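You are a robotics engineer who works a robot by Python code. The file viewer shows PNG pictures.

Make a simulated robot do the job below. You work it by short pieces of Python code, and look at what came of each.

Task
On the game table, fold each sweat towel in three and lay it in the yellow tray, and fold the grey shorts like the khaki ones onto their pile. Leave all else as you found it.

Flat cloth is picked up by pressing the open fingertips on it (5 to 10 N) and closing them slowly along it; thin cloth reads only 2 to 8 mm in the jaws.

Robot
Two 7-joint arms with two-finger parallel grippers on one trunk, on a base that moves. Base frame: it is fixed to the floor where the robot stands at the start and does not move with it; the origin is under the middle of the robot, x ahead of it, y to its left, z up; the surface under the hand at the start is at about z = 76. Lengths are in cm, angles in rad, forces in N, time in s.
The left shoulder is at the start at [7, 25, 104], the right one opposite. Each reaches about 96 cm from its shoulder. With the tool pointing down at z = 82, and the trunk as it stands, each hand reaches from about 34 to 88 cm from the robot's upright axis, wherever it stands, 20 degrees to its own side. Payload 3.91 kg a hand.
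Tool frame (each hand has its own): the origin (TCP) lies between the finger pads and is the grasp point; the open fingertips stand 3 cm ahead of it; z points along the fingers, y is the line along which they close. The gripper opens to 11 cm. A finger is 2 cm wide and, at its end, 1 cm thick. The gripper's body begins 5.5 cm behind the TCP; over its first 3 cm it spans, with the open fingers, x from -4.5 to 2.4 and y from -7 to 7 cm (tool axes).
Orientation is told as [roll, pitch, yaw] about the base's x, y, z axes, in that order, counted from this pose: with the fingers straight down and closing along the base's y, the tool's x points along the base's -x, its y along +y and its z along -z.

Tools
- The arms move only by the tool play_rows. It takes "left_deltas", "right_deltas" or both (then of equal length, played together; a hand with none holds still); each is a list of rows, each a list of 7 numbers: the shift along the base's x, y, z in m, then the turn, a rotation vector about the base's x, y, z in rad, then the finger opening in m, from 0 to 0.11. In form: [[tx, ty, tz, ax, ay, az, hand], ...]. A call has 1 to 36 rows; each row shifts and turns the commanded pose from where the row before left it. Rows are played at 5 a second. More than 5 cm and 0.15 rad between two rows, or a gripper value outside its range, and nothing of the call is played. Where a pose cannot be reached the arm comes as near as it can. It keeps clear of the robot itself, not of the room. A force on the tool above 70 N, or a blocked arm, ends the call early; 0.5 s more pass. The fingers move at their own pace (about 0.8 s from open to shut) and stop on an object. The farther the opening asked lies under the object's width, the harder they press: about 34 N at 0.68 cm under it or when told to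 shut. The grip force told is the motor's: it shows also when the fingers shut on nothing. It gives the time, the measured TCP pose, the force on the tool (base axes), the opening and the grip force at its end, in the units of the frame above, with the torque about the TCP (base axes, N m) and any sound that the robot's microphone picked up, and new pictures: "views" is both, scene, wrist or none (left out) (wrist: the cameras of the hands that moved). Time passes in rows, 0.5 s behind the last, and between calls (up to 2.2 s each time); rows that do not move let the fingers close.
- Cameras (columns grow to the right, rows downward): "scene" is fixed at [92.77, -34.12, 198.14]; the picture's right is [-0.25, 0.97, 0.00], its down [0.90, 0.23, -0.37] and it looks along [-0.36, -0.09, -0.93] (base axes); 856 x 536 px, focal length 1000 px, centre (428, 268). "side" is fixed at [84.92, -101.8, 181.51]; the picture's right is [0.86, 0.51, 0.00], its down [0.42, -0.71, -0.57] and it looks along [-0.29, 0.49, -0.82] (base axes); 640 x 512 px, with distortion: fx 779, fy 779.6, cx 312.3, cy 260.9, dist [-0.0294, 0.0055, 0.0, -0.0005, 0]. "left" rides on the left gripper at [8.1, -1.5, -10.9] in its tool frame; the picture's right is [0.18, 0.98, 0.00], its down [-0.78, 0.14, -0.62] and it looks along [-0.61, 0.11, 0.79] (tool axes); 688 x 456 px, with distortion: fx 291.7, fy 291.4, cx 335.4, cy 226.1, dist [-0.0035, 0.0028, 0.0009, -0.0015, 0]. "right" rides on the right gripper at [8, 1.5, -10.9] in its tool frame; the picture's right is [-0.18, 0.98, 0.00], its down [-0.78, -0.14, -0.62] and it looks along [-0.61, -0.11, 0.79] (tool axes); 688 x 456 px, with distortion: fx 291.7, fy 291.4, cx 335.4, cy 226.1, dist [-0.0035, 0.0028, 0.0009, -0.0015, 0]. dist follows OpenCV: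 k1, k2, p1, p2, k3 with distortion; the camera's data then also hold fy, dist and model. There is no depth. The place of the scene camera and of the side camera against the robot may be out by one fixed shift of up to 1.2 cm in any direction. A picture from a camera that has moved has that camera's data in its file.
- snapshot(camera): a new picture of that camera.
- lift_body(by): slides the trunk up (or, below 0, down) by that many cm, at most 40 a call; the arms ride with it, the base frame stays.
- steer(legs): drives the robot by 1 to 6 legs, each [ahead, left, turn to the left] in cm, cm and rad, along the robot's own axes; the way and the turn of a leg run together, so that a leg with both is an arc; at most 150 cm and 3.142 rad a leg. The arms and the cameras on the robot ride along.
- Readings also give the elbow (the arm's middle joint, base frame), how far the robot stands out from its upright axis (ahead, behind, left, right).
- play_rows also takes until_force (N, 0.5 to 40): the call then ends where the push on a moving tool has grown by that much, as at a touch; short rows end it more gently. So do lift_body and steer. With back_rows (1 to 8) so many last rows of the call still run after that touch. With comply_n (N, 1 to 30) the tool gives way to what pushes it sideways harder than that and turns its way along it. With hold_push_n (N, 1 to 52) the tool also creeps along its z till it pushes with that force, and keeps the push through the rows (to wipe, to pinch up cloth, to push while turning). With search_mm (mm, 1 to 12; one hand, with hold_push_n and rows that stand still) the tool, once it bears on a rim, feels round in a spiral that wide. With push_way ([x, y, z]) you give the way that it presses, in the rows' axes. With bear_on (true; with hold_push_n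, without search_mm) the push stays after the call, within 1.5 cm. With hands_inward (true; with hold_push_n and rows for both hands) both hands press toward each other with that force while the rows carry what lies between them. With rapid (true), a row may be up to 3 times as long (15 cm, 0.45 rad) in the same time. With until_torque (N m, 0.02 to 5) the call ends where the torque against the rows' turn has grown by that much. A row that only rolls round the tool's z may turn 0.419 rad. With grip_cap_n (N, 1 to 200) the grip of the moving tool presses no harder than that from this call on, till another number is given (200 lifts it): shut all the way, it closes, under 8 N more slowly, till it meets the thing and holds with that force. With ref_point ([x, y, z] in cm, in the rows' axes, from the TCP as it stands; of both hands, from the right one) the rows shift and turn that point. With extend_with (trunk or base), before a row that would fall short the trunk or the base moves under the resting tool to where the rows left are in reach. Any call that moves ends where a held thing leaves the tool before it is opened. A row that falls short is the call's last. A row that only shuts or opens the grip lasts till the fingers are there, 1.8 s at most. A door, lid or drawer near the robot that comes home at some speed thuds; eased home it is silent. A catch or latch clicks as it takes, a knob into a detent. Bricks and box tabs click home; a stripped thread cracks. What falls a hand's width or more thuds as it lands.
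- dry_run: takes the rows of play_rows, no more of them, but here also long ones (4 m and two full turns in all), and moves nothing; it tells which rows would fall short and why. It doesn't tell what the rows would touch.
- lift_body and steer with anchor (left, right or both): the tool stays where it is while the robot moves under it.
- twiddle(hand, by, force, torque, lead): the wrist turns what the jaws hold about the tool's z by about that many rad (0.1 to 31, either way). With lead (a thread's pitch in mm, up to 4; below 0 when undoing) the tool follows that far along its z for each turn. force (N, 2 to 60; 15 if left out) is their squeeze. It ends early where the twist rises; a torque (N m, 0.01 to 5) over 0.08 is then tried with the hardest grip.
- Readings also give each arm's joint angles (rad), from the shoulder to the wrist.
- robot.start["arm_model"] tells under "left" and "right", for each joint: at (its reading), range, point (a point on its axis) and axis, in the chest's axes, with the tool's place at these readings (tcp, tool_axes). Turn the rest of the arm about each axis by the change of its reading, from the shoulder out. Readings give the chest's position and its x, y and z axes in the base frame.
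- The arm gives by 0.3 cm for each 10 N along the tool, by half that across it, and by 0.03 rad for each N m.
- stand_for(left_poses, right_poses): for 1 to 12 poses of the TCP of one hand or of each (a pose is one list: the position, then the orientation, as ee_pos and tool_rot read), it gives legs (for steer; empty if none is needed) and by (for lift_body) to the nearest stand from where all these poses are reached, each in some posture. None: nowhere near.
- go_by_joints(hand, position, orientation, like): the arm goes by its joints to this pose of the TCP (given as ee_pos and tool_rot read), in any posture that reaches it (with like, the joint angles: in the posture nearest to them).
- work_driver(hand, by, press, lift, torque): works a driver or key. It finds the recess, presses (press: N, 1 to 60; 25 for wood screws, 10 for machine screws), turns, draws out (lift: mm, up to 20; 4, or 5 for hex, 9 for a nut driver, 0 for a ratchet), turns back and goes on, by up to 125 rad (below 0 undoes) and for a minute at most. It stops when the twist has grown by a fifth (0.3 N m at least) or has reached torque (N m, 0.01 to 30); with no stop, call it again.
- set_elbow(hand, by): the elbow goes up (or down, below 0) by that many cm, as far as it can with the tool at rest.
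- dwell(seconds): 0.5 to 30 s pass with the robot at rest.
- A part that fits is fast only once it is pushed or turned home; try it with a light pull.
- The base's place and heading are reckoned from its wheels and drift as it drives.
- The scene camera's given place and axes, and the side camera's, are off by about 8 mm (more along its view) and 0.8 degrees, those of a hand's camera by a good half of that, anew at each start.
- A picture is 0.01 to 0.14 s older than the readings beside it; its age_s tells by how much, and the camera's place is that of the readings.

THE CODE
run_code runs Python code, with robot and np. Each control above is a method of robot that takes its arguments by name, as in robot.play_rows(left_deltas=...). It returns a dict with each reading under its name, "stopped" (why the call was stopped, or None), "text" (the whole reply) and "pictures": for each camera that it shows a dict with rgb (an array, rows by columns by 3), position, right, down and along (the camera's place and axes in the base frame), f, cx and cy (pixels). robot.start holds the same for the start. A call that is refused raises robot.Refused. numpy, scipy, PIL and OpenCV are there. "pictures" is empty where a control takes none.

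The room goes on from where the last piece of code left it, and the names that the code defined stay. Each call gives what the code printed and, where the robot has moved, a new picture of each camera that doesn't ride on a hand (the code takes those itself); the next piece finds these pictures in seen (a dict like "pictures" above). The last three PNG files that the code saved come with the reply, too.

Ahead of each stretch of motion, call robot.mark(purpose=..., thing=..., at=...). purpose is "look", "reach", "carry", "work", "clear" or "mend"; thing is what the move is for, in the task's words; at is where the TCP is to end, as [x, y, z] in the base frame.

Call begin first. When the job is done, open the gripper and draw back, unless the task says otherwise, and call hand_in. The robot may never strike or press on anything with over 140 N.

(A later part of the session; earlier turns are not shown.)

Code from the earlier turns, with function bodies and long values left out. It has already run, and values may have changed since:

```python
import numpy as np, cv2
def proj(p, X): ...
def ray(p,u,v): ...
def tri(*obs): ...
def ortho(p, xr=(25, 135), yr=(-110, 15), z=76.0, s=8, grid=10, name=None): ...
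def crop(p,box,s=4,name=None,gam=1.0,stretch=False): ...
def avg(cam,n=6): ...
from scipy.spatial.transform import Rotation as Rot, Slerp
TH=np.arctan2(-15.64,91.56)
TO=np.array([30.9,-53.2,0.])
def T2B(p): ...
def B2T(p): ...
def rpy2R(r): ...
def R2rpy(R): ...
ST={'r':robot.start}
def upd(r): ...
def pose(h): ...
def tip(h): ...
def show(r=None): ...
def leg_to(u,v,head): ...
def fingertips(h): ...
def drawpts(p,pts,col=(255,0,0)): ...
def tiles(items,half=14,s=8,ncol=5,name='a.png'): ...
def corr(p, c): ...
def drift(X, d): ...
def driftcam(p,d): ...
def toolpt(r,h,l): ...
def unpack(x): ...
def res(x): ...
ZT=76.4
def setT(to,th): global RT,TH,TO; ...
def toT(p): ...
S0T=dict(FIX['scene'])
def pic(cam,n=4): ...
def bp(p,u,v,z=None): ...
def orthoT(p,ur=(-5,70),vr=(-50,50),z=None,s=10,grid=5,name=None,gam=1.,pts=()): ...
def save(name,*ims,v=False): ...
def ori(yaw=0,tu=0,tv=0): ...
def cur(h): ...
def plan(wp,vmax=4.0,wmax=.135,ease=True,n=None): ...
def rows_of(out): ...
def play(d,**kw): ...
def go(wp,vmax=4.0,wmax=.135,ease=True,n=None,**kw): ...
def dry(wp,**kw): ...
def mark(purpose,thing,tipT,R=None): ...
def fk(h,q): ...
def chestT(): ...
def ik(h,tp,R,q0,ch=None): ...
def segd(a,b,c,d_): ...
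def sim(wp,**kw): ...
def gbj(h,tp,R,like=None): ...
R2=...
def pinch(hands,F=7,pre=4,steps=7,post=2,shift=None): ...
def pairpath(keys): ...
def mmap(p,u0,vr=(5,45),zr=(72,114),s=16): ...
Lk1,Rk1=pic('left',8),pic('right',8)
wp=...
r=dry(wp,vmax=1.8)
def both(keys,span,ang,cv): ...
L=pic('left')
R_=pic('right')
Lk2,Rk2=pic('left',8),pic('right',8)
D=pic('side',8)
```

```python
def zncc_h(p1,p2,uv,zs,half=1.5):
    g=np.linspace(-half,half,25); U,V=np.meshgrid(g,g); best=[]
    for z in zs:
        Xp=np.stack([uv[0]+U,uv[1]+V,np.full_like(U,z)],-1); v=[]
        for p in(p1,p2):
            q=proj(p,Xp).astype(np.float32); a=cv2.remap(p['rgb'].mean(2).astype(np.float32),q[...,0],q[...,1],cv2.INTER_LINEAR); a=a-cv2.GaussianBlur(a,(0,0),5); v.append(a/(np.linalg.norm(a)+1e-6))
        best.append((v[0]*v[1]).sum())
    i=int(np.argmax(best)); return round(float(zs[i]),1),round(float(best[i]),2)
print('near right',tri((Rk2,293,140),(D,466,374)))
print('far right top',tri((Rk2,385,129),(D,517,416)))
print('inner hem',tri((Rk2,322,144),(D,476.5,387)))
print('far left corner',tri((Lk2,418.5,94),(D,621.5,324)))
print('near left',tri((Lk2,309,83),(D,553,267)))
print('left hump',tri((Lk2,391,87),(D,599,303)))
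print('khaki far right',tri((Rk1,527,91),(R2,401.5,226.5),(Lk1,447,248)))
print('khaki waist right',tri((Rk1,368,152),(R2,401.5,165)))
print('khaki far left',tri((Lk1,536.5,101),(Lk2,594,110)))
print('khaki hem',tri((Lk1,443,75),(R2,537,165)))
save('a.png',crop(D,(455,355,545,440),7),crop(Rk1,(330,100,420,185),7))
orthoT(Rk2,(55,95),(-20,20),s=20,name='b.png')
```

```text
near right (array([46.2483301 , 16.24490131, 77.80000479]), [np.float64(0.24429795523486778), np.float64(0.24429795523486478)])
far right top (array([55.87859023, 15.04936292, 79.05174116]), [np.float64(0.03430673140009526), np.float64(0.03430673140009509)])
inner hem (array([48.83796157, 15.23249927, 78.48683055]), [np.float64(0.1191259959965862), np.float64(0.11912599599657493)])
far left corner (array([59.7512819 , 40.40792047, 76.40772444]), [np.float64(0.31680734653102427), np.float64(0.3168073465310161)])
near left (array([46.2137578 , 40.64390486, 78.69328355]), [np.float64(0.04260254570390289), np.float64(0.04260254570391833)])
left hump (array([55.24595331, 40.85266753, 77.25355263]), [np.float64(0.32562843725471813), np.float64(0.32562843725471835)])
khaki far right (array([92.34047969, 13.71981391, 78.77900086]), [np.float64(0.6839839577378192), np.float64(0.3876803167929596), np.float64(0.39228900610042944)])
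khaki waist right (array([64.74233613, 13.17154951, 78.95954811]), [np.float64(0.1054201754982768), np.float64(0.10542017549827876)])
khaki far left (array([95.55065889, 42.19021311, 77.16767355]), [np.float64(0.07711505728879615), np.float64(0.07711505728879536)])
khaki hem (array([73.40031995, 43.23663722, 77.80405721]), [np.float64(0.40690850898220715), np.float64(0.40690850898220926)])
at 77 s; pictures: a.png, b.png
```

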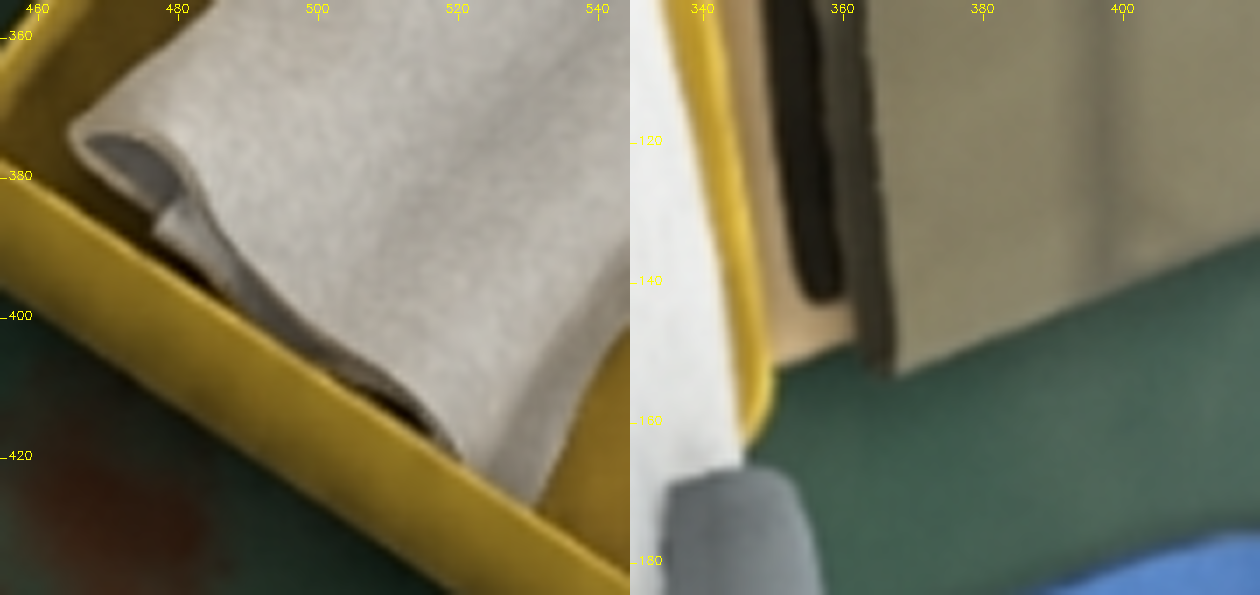

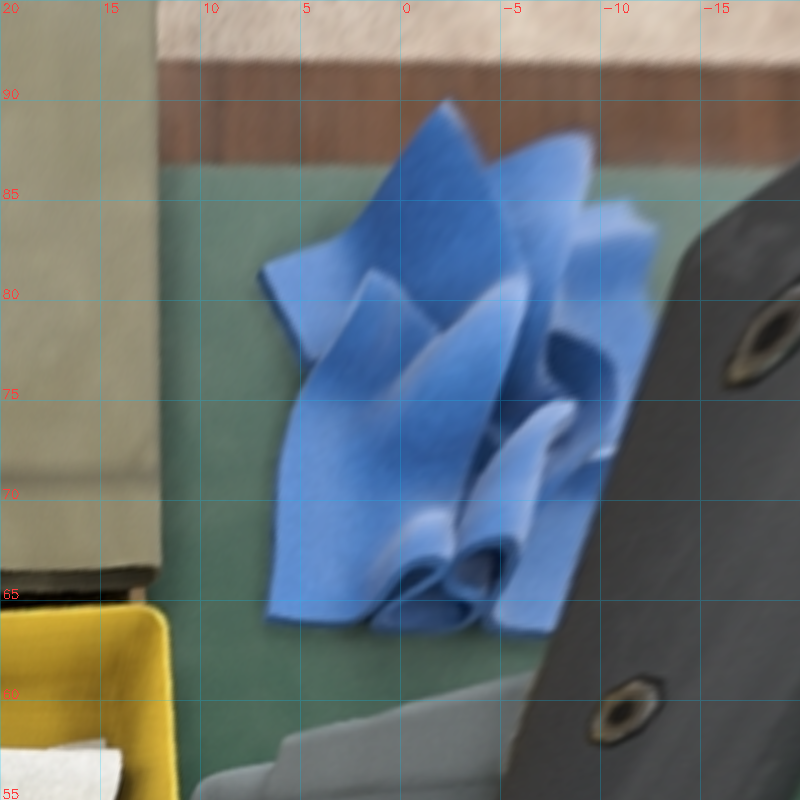

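```python
wp={'right':[([50,6,93.5],ori(-45,20),4),([54,-4,93],ori(0,14),4.6)]}
r=dry(wp)
if 'short' not in r['text']:
    mark('reach','blue sweat towel',[65,-10,ZT]); go(wp)
    R3=pic('right',8); save('a.png',cv2.resize(R3['rgb'],None,fx=1.6,fy=1.6,interpolation=cv2.INTER_CUBIC))
    orthoT(R3,(55,92),(-45,15),s=18,name='b.png')
```

```text
13 every row is in reach
rows 13
t 80.7 stopped: None
  left tip(T) [43.54 38.3  91.96] rpyT [ 24.3  -1.3 -87.5] w 3.53 grip 0.1 F(T) [ 0.1  0.2 -0.4] q [ 1.79  0.44 -1.7   1.37  1.43 -1.32 -0.57] elb [  9.  66. 112.]
  right tip(T) [53.93 -3.96 92.97] rpyT [  0.3 -14.2  -0. ] w 4.42 grip 0.0 F(T) [-0.   0.7  0.1] q [ 1.65  0.39 -1.34  0.65  1.34 -1.54  0.27] elb [ 13. -12. 107.]
["right joints allow a turn about the tool's z of: [2.793, -3.142]"]
at 81 s; pictures: scene, side, a.png, b.png
```

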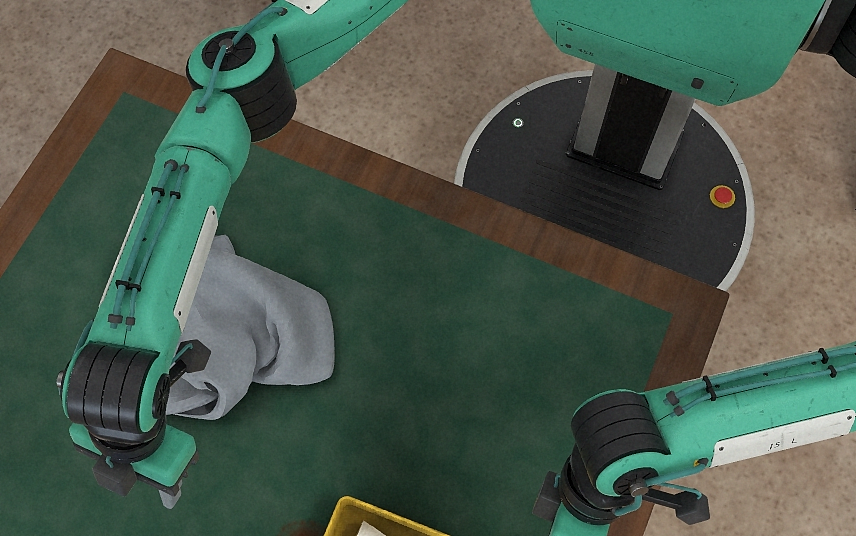

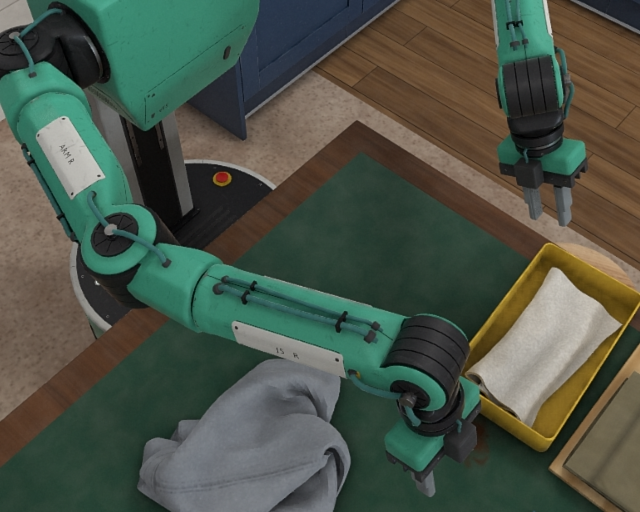

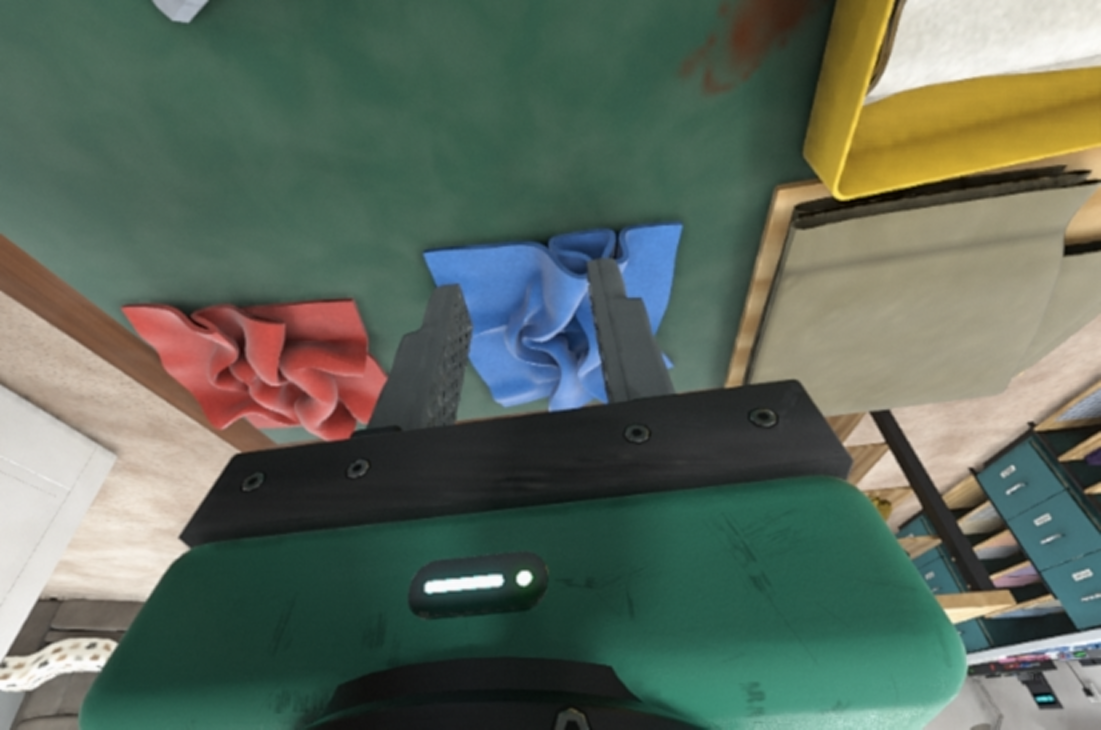

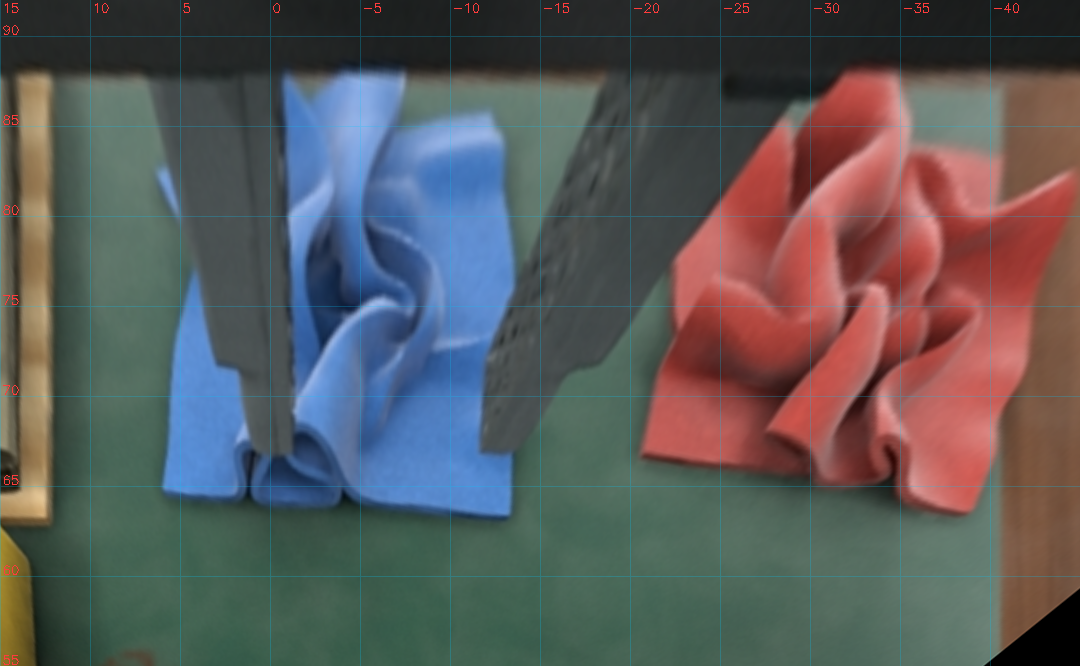

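```python
lg=leg_to(-31.3,12,np.radians(40)); print(lg)
# check the arc's nearest approach to the table
x0_,y0_,h0_=ST['r']['robot x, y, heading']
for s in np.linspace(0,1,6)[1:]:
    th=lg[2]*s; M=np.array([[np.sin(th),-(1-np.cos(th))],[1-np.cos(th),np.sin(th)]])/th
    dd=Rot.from_euler('z',h0_).apply([*(M@(np.array(lg[:2])*s)),0]); print(B2T(np.array([x0_,y0_,0])+dd).round(1))
mark('reach','blue sweat towel',[65,-10,ZT])
r=upd(robot.steer(legs=[lg],anchor='right')); show(); print(r['robot x, y, heading'],chestT()[0], [l for l in r['text'].split('\n') if not l.startswith(('left_','right_'))])
R4=pic('right',8); orthoT(R4,(55,92),(-45,15),s=18,name='b.png')
```

```text
[-3.2523497092483957, -12.827262868035708, 0.6726124661200745]
[-33.2  22.3   0. ]
[-33.2  19.6   0. ]
[-32.9  17.    0. ]
[-32.3  14.5   0. ]
[-31.3  12.    0. ]
t 86.6 stopped: None
  left tip(T) [21.26 69.25 91.95] rpyT [ 24.3  -1.3 -50. ] w 3.53 grip 0.0 F(T) [-0.2  0.1 -0.5] q [ 1.78  0.43 -1.69  1.37  1.43 -1.31 -0.58] elb [-23.  71. 112.]
  right tip(T) [53.65 -5.45 92.86] rpyT [  0.1 -14.4  -1. ] w 4.42 grip 0.0 F(T) [-0.9  0.2  0.2] q [ 1.57  1.42 -1.29  1.5   1.38 -1.66  0.74] elb [ 20. -28. 104.]
[0.41, -36.63, 0.491] [-31.06571955  12.52303808 103.86      ] ['time_s: 86.6', 'trunk travel left (down, up): [-47.4, 46.6]', 'robot x, y, heading: [0.41, -36.63, 0.491]', 'stands out: [79.0, 29.0, 47.0, 72.0]', 'chest position: [0.99, -36.56, 103.86]', 'chest axes: [[0.8819, 0.4714, -0.0038], [-0.4714, 0.8819, 0.0018], [0.0042, 0.0002, 1.0]]']
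at 87 s; pictures: scene, side, b.png
```

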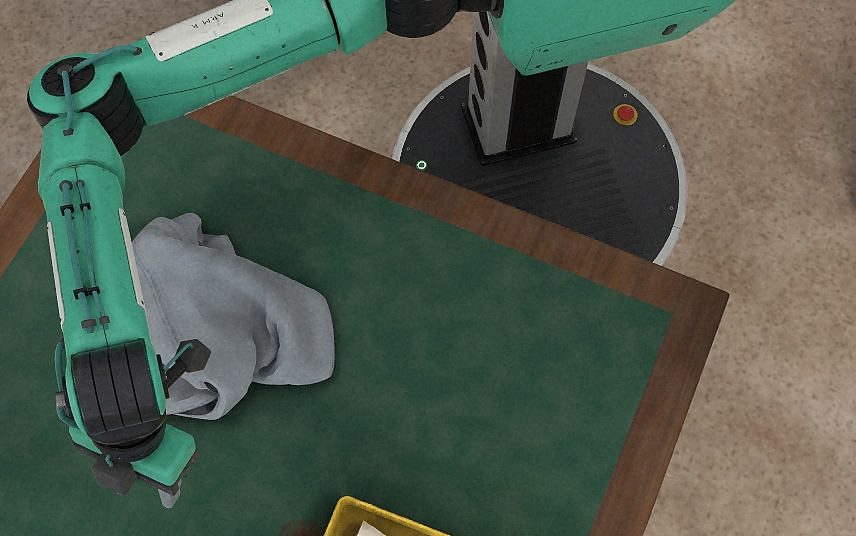

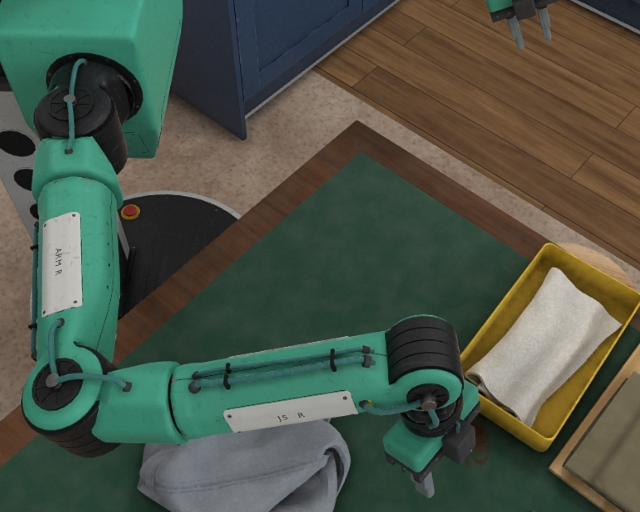

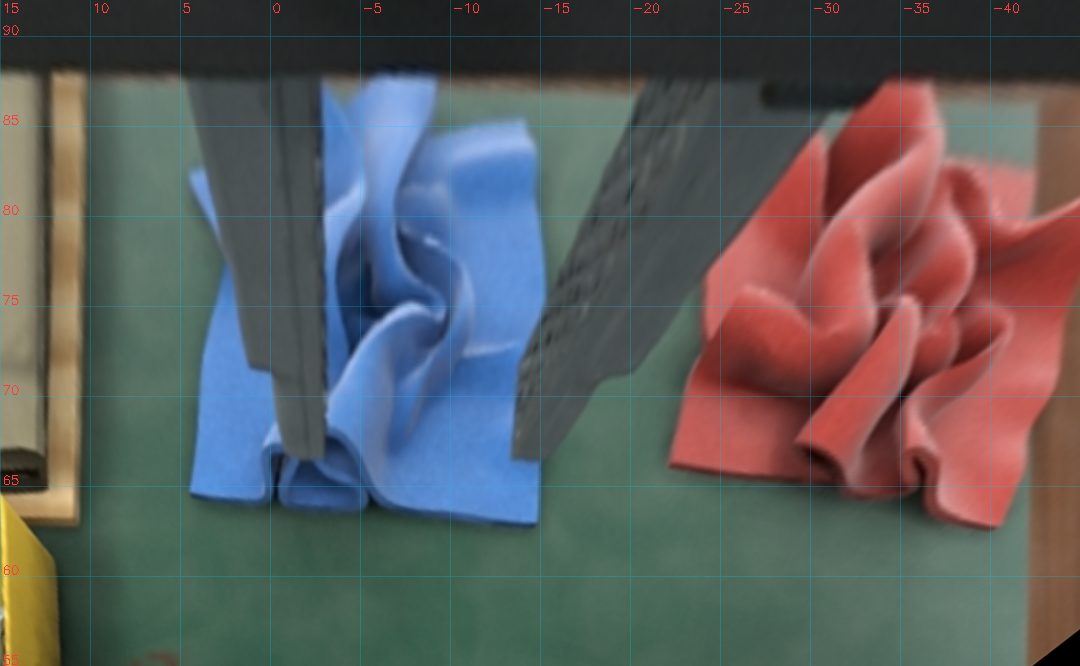

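```python
def rigid2(A,B):
    # R,t with R@B+t ~ A
    A=np.asarray(A)[:,:2];B=np.asarray(B)[:,:2]; a=A-A.mean(0); b=B-B.mean(0)
    th=np.arctan2((b[:,0]*a[:,1]-b[:,1]*a[:,0]).sum(),(a*b).sum()); Rm=np.array([[np.cos(th),-np.sin(th)],[np.sin(th),np.cos(th)]])
    t=A.mean(0)-Rm@B.mean(0); return th,t,np.linalg.norm(B@Rm.T+t-A,axis=1)
def applyfix(th,t):
    # true T coords = R(th) @ present T coords + t
    th2=TH-th; setT(TO-Rot.from_euler('z',th2).apply([t[0],t[1],0]),th2)
def rereg_flow(p_old,p_new,apply=True):
    g0=cv2.cvtColor(p_old['rgb'],cv2.COLOR_RGB2GRAY); g1=cv2.cvtColor(p_new['rgb'],cv2.COLOR_RGB2GRAY)
    m=np.zeros_like(g0); m[5:225,5:-5]=255; m[145:,215:430]=0
    pts=cv2.goodFeaturesToTrack(g0,150,.02,8,mask=m); p1,st,er=cv2.calcOpticalFlowPyrLK(g0,g1,pts,None,winSize=(15,15))
    A=[];B=[]
    for a,b,s in zip(pts[:,0],p1[:,0],st[:,0]):
        if s:
            Xa=bp(p_old,*a); 
            if 0<Xa[0]<92 and abs(Xa[1])<46: A.append(Xa); B.append(bp(p_new,*b))
    A=np.array(A);B=np.array(B); th,t,e=rigid2(A,B); k=e<max(.15,2*np.median(e)); th,t,e=rigid2(A[k],B[k])
    print('n',k.sum(),'deg',np.degrees(th).round(2),'t',t.round(2),'rms',e.mean().round(2))
    if apply: applyfix(th,t)
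rereg_flow(R3,R4); show(); print(chestT())
R4=pic('right',8); rereg_flow(R3,R4,False)
```

```text
n 28 deg 0.87 t [0.19 0.56] rms 0.05
t 86.6 stopped: None
  left tip(T) [20.39 70.12 91.95] rpyT [ 24.3  -1.3 -49.1] w 3.53 grip 0.0 F(T) [-0.2  0.1 -0.5] q [ 1.78  0.43 -1.69  1.37  1.43 -1.31 -0.58] elb [-24.  71. 112.]
  right tip(T) [53.91 -4.08 92.86] rpyT [  0.1 -14.4  -0.1] w 4.42 grip 0.0 F(T) [-0.9  0.2  0.2] q [ 1.57  1.42 -1.29  1.5   1.38 -1.66  0.74] elb [ 21. -28. 104.]
(array([-31.06529308,  12.60655679, 103.86      ]), array([[ 0.76954802, -0.63858895,  0.        ],
       [ 0.63858895,  0.76954802,  0.        ],
       [ 0.        ,  0.        ,  1.        ]]))
n 28 deg -0.01 t [0.   0.01] rms 0.05
at 87 s; pictures: none, as the robot has not moved
```

```python
wp={'right':[([62.5,-8.6,85],ori(0,7),4.4),([64.9,-9.9,79.5],ori(0,4),4.4),([65,-9.9,77.0],ori(0,4),4.4)]}
r=dry(wp,vmax=3)
if 'short' not in r['text']:
    mark('reach','blue sweat towel',[65,-9.9,ZT]); go(wp,vmax=3)
    R_=pic('right'); a=crop(R_,(230,80,470,280),3,gam=.9)
    print([bp(R_,*uv).round(1) for uv in[(300,170)]]); save('a.png',a)
```

```text
9 every row is in reach
rows 9
t 89.4 stopped: None
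  left tip(T) [20.4  70.13 91.96] rpyT [ 24.3  -1.3 -49.1] w 3.53 grip 0.1 F(T) [-0.1  0.1 -0.5] q [ 1.78  0.44 -1.69  1.37  1.43 -1.32 -0.58] elb [-24.  71. 112.]
  right tip(T) [64.99 -9.79 77.04] rpyT [ 0.1 -4.   0. ] w 4.42 grip 0.0 F(T) [-0.6 -0.4  0.5] q [ 1.39  1.13 -1.36  0.7   1.47 -1.46  0.26] elb [ 27. -17. 101.]
["right joints allow a turn about the tool's z of: [2.618, -3.142]"]
[array([ 64. , -11.4,  76.4])]
at 89 s; pictures: scene, side, a.png
```

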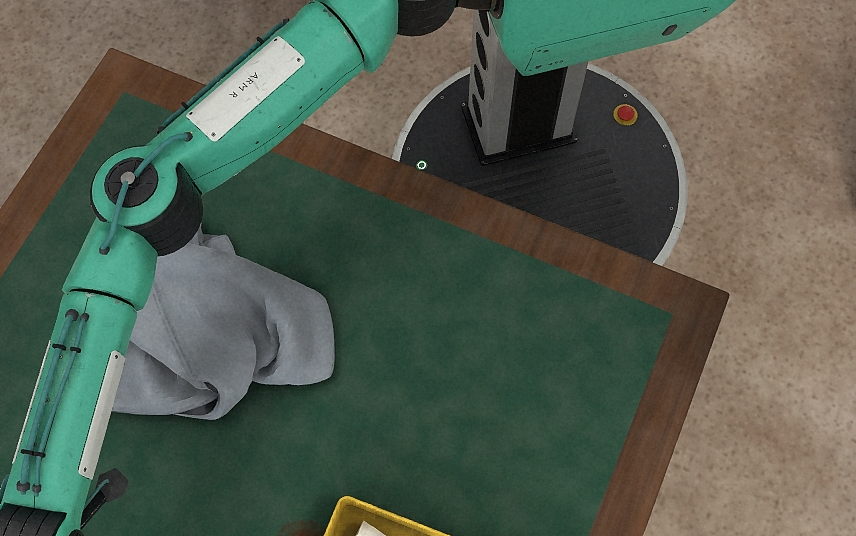

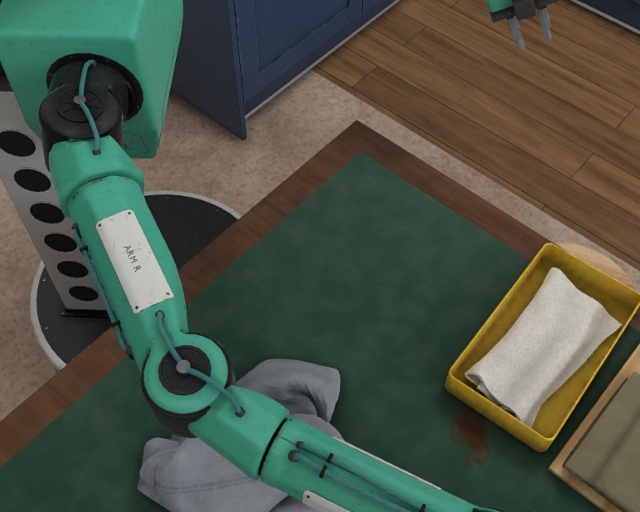

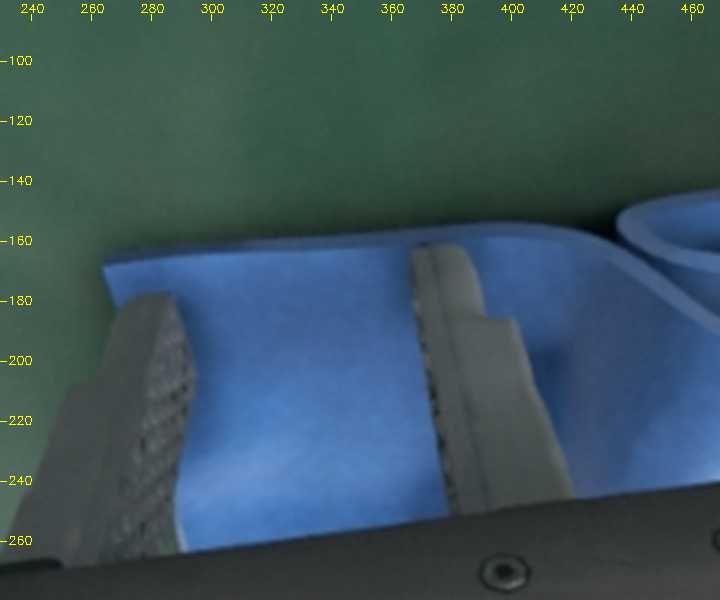

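```python
pinch(['right'],F=7,pre=4,steps=13,post=1,shift={'right':[0,-.4,0]})
R_=pic('right'); crop(R_,(230,80,470,280),3,'a.png',gam=.9)
```

```text
t 95.0 stopped: stopped in row 15 (right hand): the held thing left the tool; the commanded pose is now the measured one
  left tip(T) [20.41 70.11 91.96] rpyT [ 24.3  -1.3 -49.1] w 3.53 grip 0.0 F(T) [-0.   0.2 -0.4] q [ 1.78  0.43 -1.69  1.37  1.43 -1.32 -0.58] elb [-24.  71. 112.]
  right tip(T) [ 65.06 -10.11  76.59] rpyT [ 0.  -4.1 -0. ] w 0.59 grip 6.7 F(T) [-0.6 -0.9  2.1] q [ 1.37  1.12 -1.35  0.69  1.47 -1.46  0.25] elb [ 27. -17. 101.]
['stopped in row 15 (right hand): the held thing left the tool; the commanded pose is now the measured one']
at 95 s; pictures: scene, side, a.png
```

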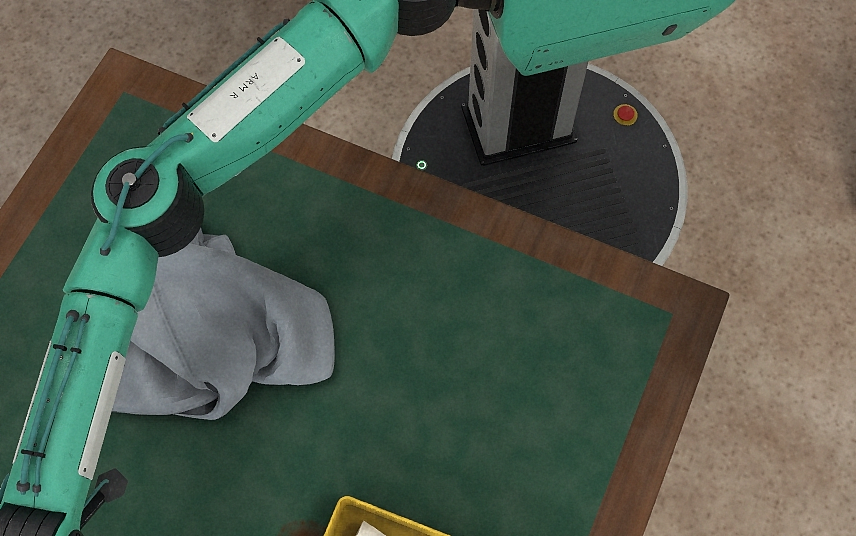

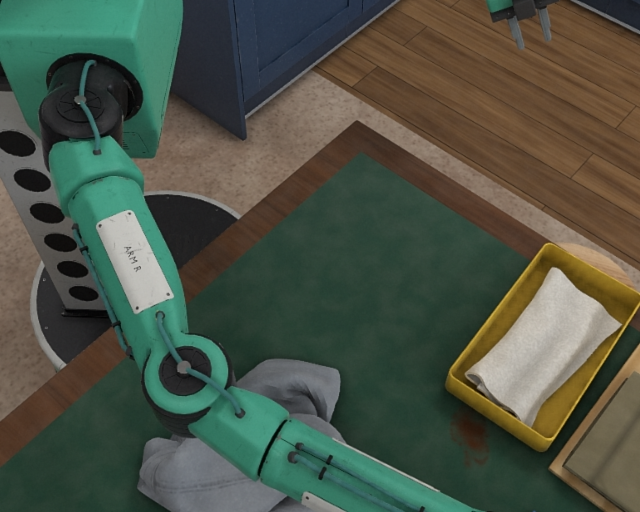

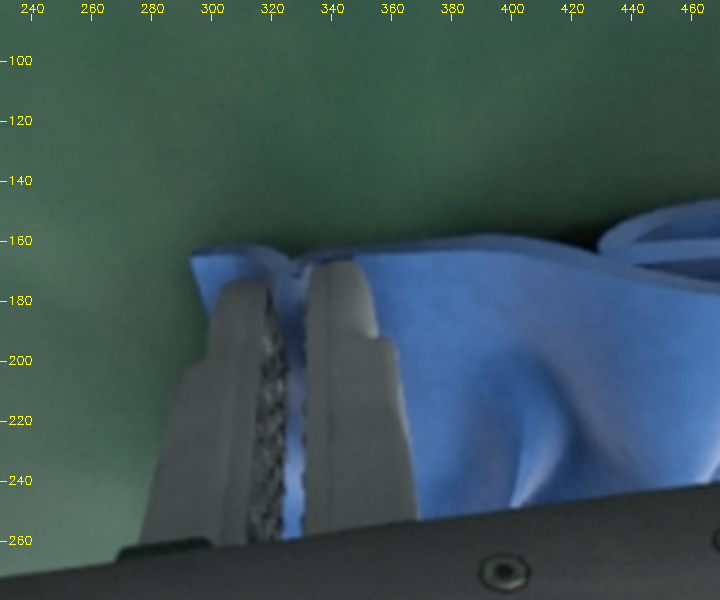

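```python
play({'right_deltas':[[0,0,0,0,0,0,0.]]*2}); show()
wp={'right':[([64.5,-9.8,80],ori(0,5),0),([60,-6,94],ori(0,20),0),([51,6,114],ori(0,40),0),([39,22,123],ori(0,50),0)],
    'left':[([20,70,92],ori(-50,22),3.6),([13,68.5,92],ori(-53,15),4),([5,67,92],ori(-56,6),4.2),([-1.7,65.5,92],ori(-58,0),4.4)]}
r=dry(wp,vmax=3.5); sim(wp,vmax=3.5)
if 'short' not in r['text']:
    mark('carry','blue sweat towel',[39,22,123]); go(wp,vmax=3.5)
```

```text
t 95.7 stopped: None
  left tip(T) [20.38 70.13 91.97] rpyT [ 24.3  -1.3 -49.1] w 3.53 grip 0.0 F(T) [-0.   0.2 -0.4] q [ 1.78  0.43 -1.69  1.37  1.43 -1.32 -0.58] elb [-24.  71. 112.]
  right tip(T) [ 65.07 -10.06  76.59] rpyT [ 0.  -4.  -0.1] w 0.43 grip 34.3 F(T) [-0.7 -0.7  2.1] q [ 1.37  1.12 -1.35  0.68  1.47 -1.46  0.25] elb [ 27. -17. 101.]
22 every row is in reach
2  l e0.0 q[ 1.7  0.5 -1.6  1.3  1.6 -1.3 -0.7] elb[-25.  72. 110.] r e0.0 q[ 1.4  1.1 -1.4  0.7  1.5 -1.5  0.3] elb[ 27. -18. 101.] gap 87.0
5  l e0.0 q[ 1.7  0.5 -1.6  1.4  1.6 -1.3 -0.7] elb[-27.  73. 109.] r e0.0 q[ 1.5  1.3 -1.3  1.1  1.4 -1.5  0.5] elb[ 24. -23. 103.] gap 84.8
8  l e0.0 q[ 1.8  0.6 -1.6  1.5  1.7 -1.4 -0.7] elb[-30.  74. 110.] r e0.0 q[ 1.6  1.4 -1.3  1.4  1.3 -1.6  0.6] elb[ 22. -26. 105.] gap 81.6
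11  l e0.0 q[ 1.8  0.7 -1.6  1.6  1.7 -1.5 -0.7] elb[-32.  74. 110.] r e0.0 q[ 1.7  1.3 -1.2  1.5  1.2 -1.7  0.8] elb[ 23. -25. 106.] gap 76.9
14  l e0.0 q[ 1.8  0.7 -1.6  1.6  1.7 -1.5 -0.7] elb[-33.  75. 111.] r e0.0 q[ 1.8  1.2 -1.2  1.6  1.1 -1.8  0.9] elb[ 25. -22. 108.] gap 70.6
17  l e0.0 q[ 1.8  0.7 -1.6  1.7  1.7 -1.6 -0.7] elb[-35.  75. 111.] r e0.0 q[ 1.9  1.1 -1.2  1.7  1.  -2.   1. ] elb[ 26. -17. 111.] gap 63.4
20  l e0.0 q[ 1.8  0.8 -1.6  1.8  1.8 -1.6 -0.7] elb[-37.  75. 111.] r e0.0 q[ 2.1  0.9 -1.4  1.8  1.1 -2.   1.2] elb[ 26. -13. 117.] gap 54.7
22  l e0.0 q[ 1.8  0.8 -1.6  1.8  1.8 -1.6 -0.7] elb[-37.  75. 111.] r e0.0 q[ 2.2  0.9 -1.4  1.8  1.1 -2.   1.3] elb[ 26. -10. 120.] gap 51.0
rows 22
t 101.1 stopped: None
  left tip(T) [-1.7  65.51 91.99] rpyT [  0.2  -0.3 -57.7] w 4.42 grip 0.0 F(T) [0.2 0.  0. ] q [ 1.83  0.8  -1.63  1.82  1.77 -1.63 -0.68] elb [-38.  75. 111.]
  right tip(T) [ 38.92  21.94 122.86] rpyT [  0.  -49.9   0.4] w 0.43 grip 33.5 F(T) [-1.1  0.3 -0.9] q [ 2.31  0.88 -1.62  1.77  1.22 -1.91  1.33] elb [ 24. -12. 122.]
["left joints allow a turn about the tool's z of: [2.269, -3.665]", "right joints allow a turn about the tool's z of: [1.571, -4.363]"]
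at 101 s; pictures: scene, side
```

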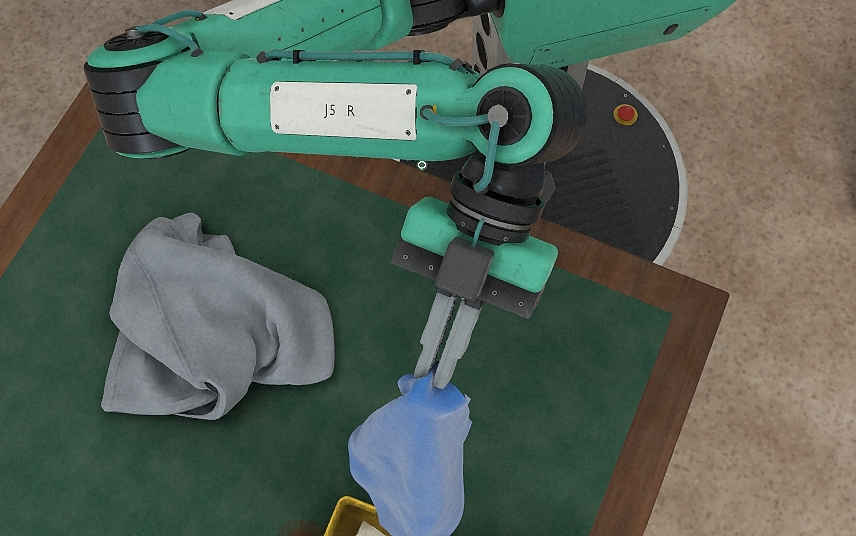

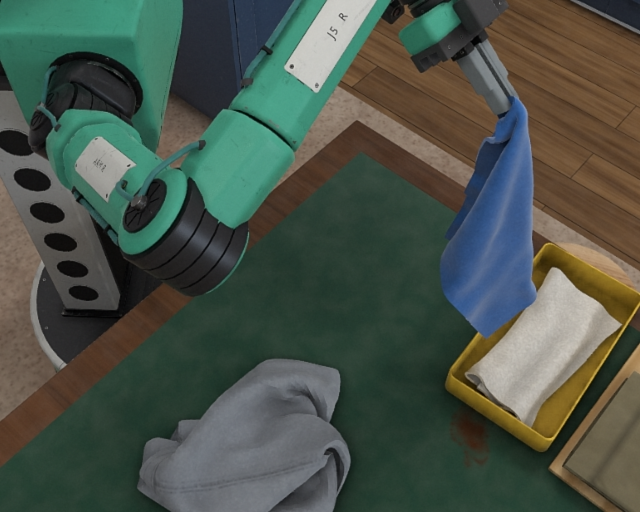

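```python
R5=pic('right',4); pre=cur('right')
lg=leg_to(-31.3,13,np.radians(8)); print(lg)
r=upd(robot.steer(legs=[lg],anchor='right')); show(); print(r['robot x, y, heading'],chestT()[0])
R6=pic('right',4); L=pic('left',4); S=pic('scene'); D=pic('side')
save('a.png',L,R6,v=True); save('b.png',crop(S,(330,330,560,536),3,gam=.8),crop(D,(420,80,570,360),3,gam=.7))
```

```text
[0.5327412095114084, 0.40482947735364616, -0.5530369141369689]
t 108.6 stopped: None
  left tip(T) [21.66 43.21 91.92] rpyT [  0.2  -0.3 -89.2] w 4.42 grip 0.1 F(T) [ 0.   0.  -0.3] q [ 1.83  0.8  -1.63  1.82  1.77 -1.64 -0.69] elb [ -4.  70. 111.]
  right tip(T) [ 38.78  22.76 122.9 ] rpyT [ -0.  -50.    0.7] w 0.43 grip 33.7 F(T) [ 0.   0.9 -1.3] q [ 2.16  0.21 -1.52  1.34  1.26 -1.59  1.22] elb [ 13. -12. 126.]
[1.05, -36.58, -0.051] [-30.79336105  13.2235276  103.85      ]
at 109 s; pictures: scene, side, a.png, b.png
```

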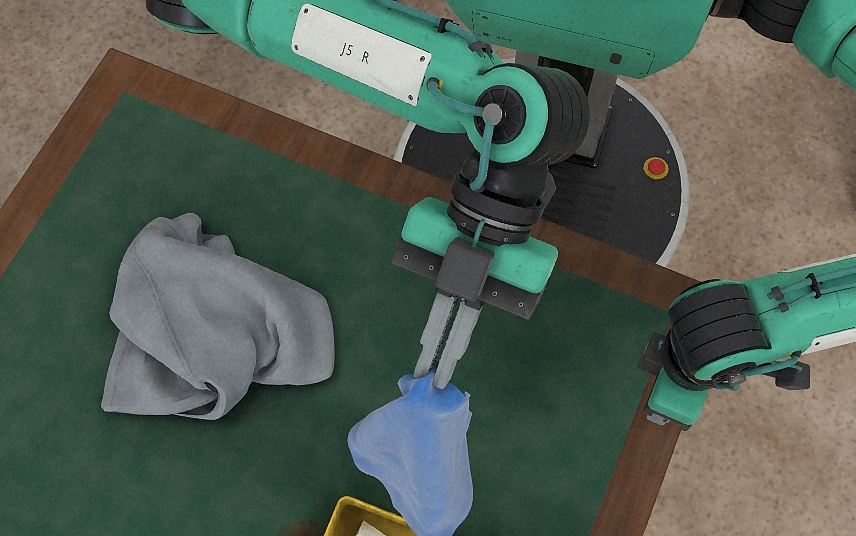

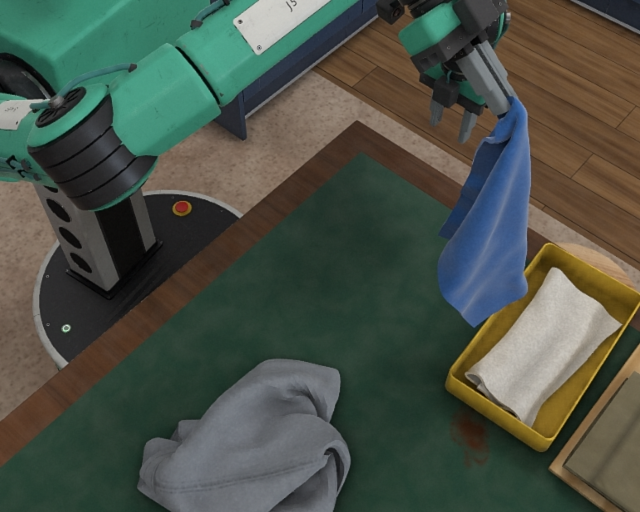

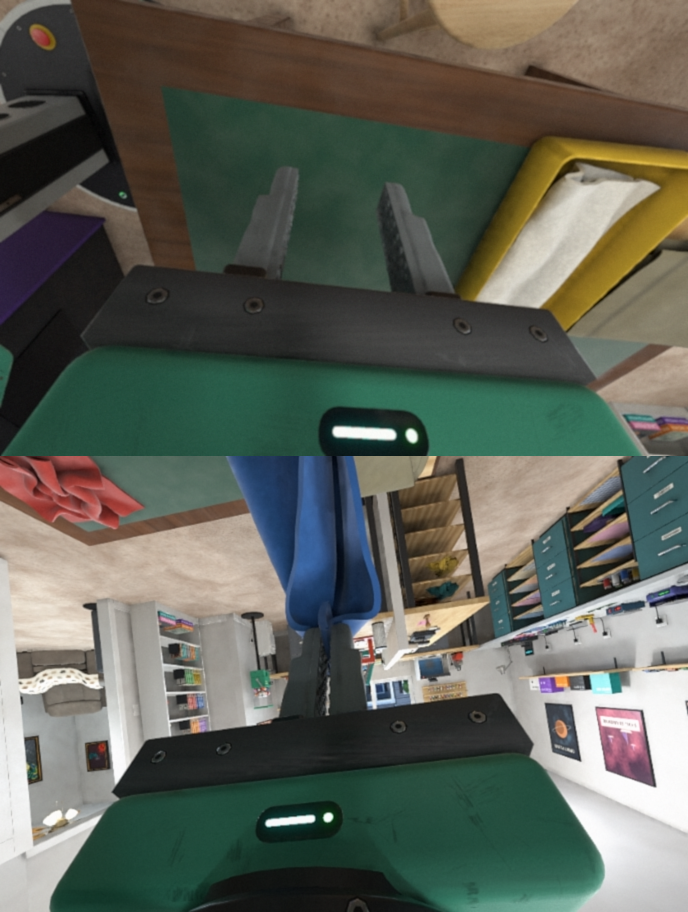

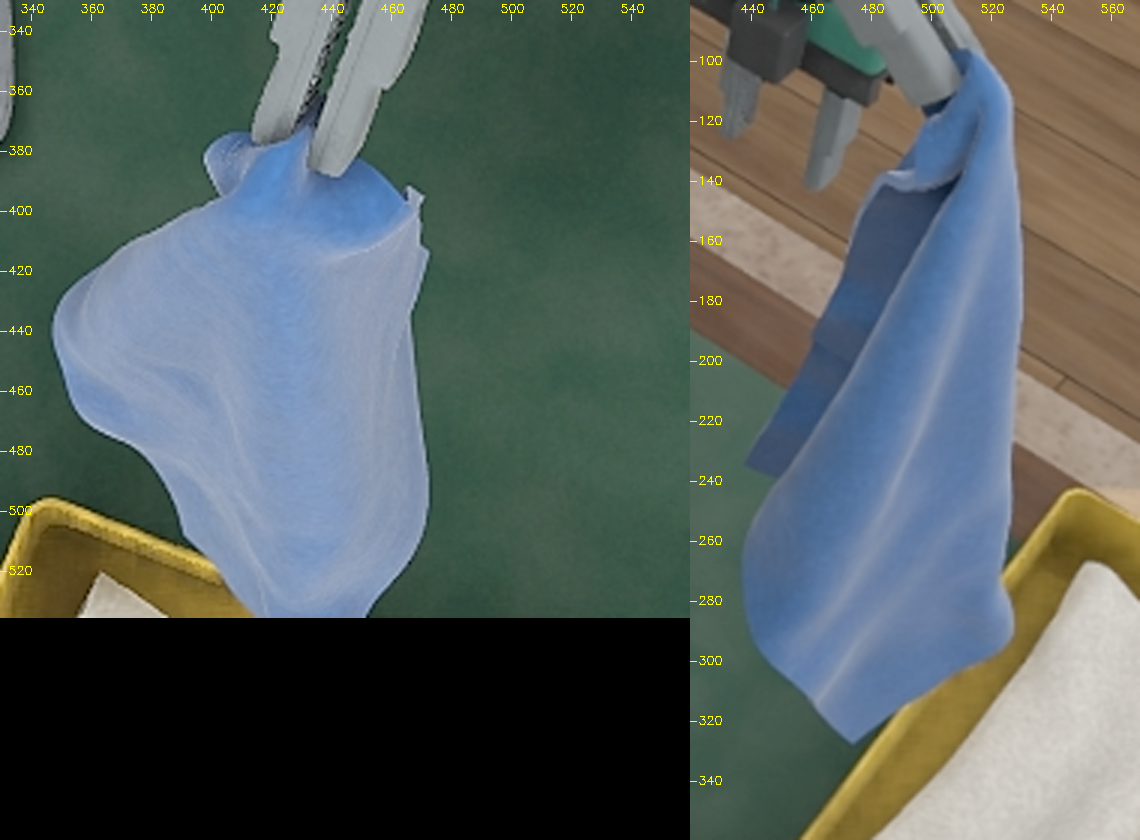

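```python
def rereg_anchor(h,pre):
    p,R,w=cur(h); dR=pre[1]@R.T; th=np.arctan2(dR[1,0],dR[0,0]); t=pre[0][:2]-Rot.from_euler('z',th).apply(p)[:2]; print('fix deg',np.degrees(th).round(2),'at hand',(pre[0]-p).round(2)); applyfix(th,t)
rereg_anchor('right',pre); L=pic('left',6)
print('felt corner true',bp(S0T,672.7,313.6).round(2),'seen',bp(L,162,87).round(2), 'tray corner',bp(L,542,137,81.2).round(1))
tiles([(L,162,87,'felt')],name='c.png',ncol=1)
S=pic('scene',6); D=pic('side',6)
for a,b in [((472,413),(460,193)),((466,392),(438,235)),((472,413),(438,235)),((466,392),(460,193))]: print(a,b,tri((S,*a),(D,*b)))
save('b.png',crop(S,(380,360,500,450),6,gam=.8),crop(D,(425,100,535,260),6,gam=.55))
crop(pic('right',6),(220,0,400,190),5,'a.png',gam=.6)
```

```text
fix deg -0.29 at hand [ 0.14 -0.82 -0.04]
felt corner true [ 5.8  41.39 76.4 ] seen [ 5.69 41.62 76.4 ] tray corner [39.1 44.9 81.2]
(472, 413) (460, 193) (array([ 34.99950379,  24.73779845, 102.70624544]), [np.float64(0.05234184685740497), np.float64(0.05234184685741393)])
(466, 392) (438, 235) (array([32.63853614, 22.83861356, 94.70475322]), [np.float64(1.3609048880276648), np.float64(1.3609048880276668)])
(472, 413) (438, 235) (array([32.99517187, 24.08180712, 92.75033796]), [np.float64(0.3793729749280224), np.float64(0.3793729749280201)])
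(466, 392) (460, 193) (array([ 34.62277457,  23.61417501, 104.25288231]), [np.float64(0.847086447456367), np.float64(0.8470864474563748)])
at 113 s; pictures: c.png, b.png, a.png
```

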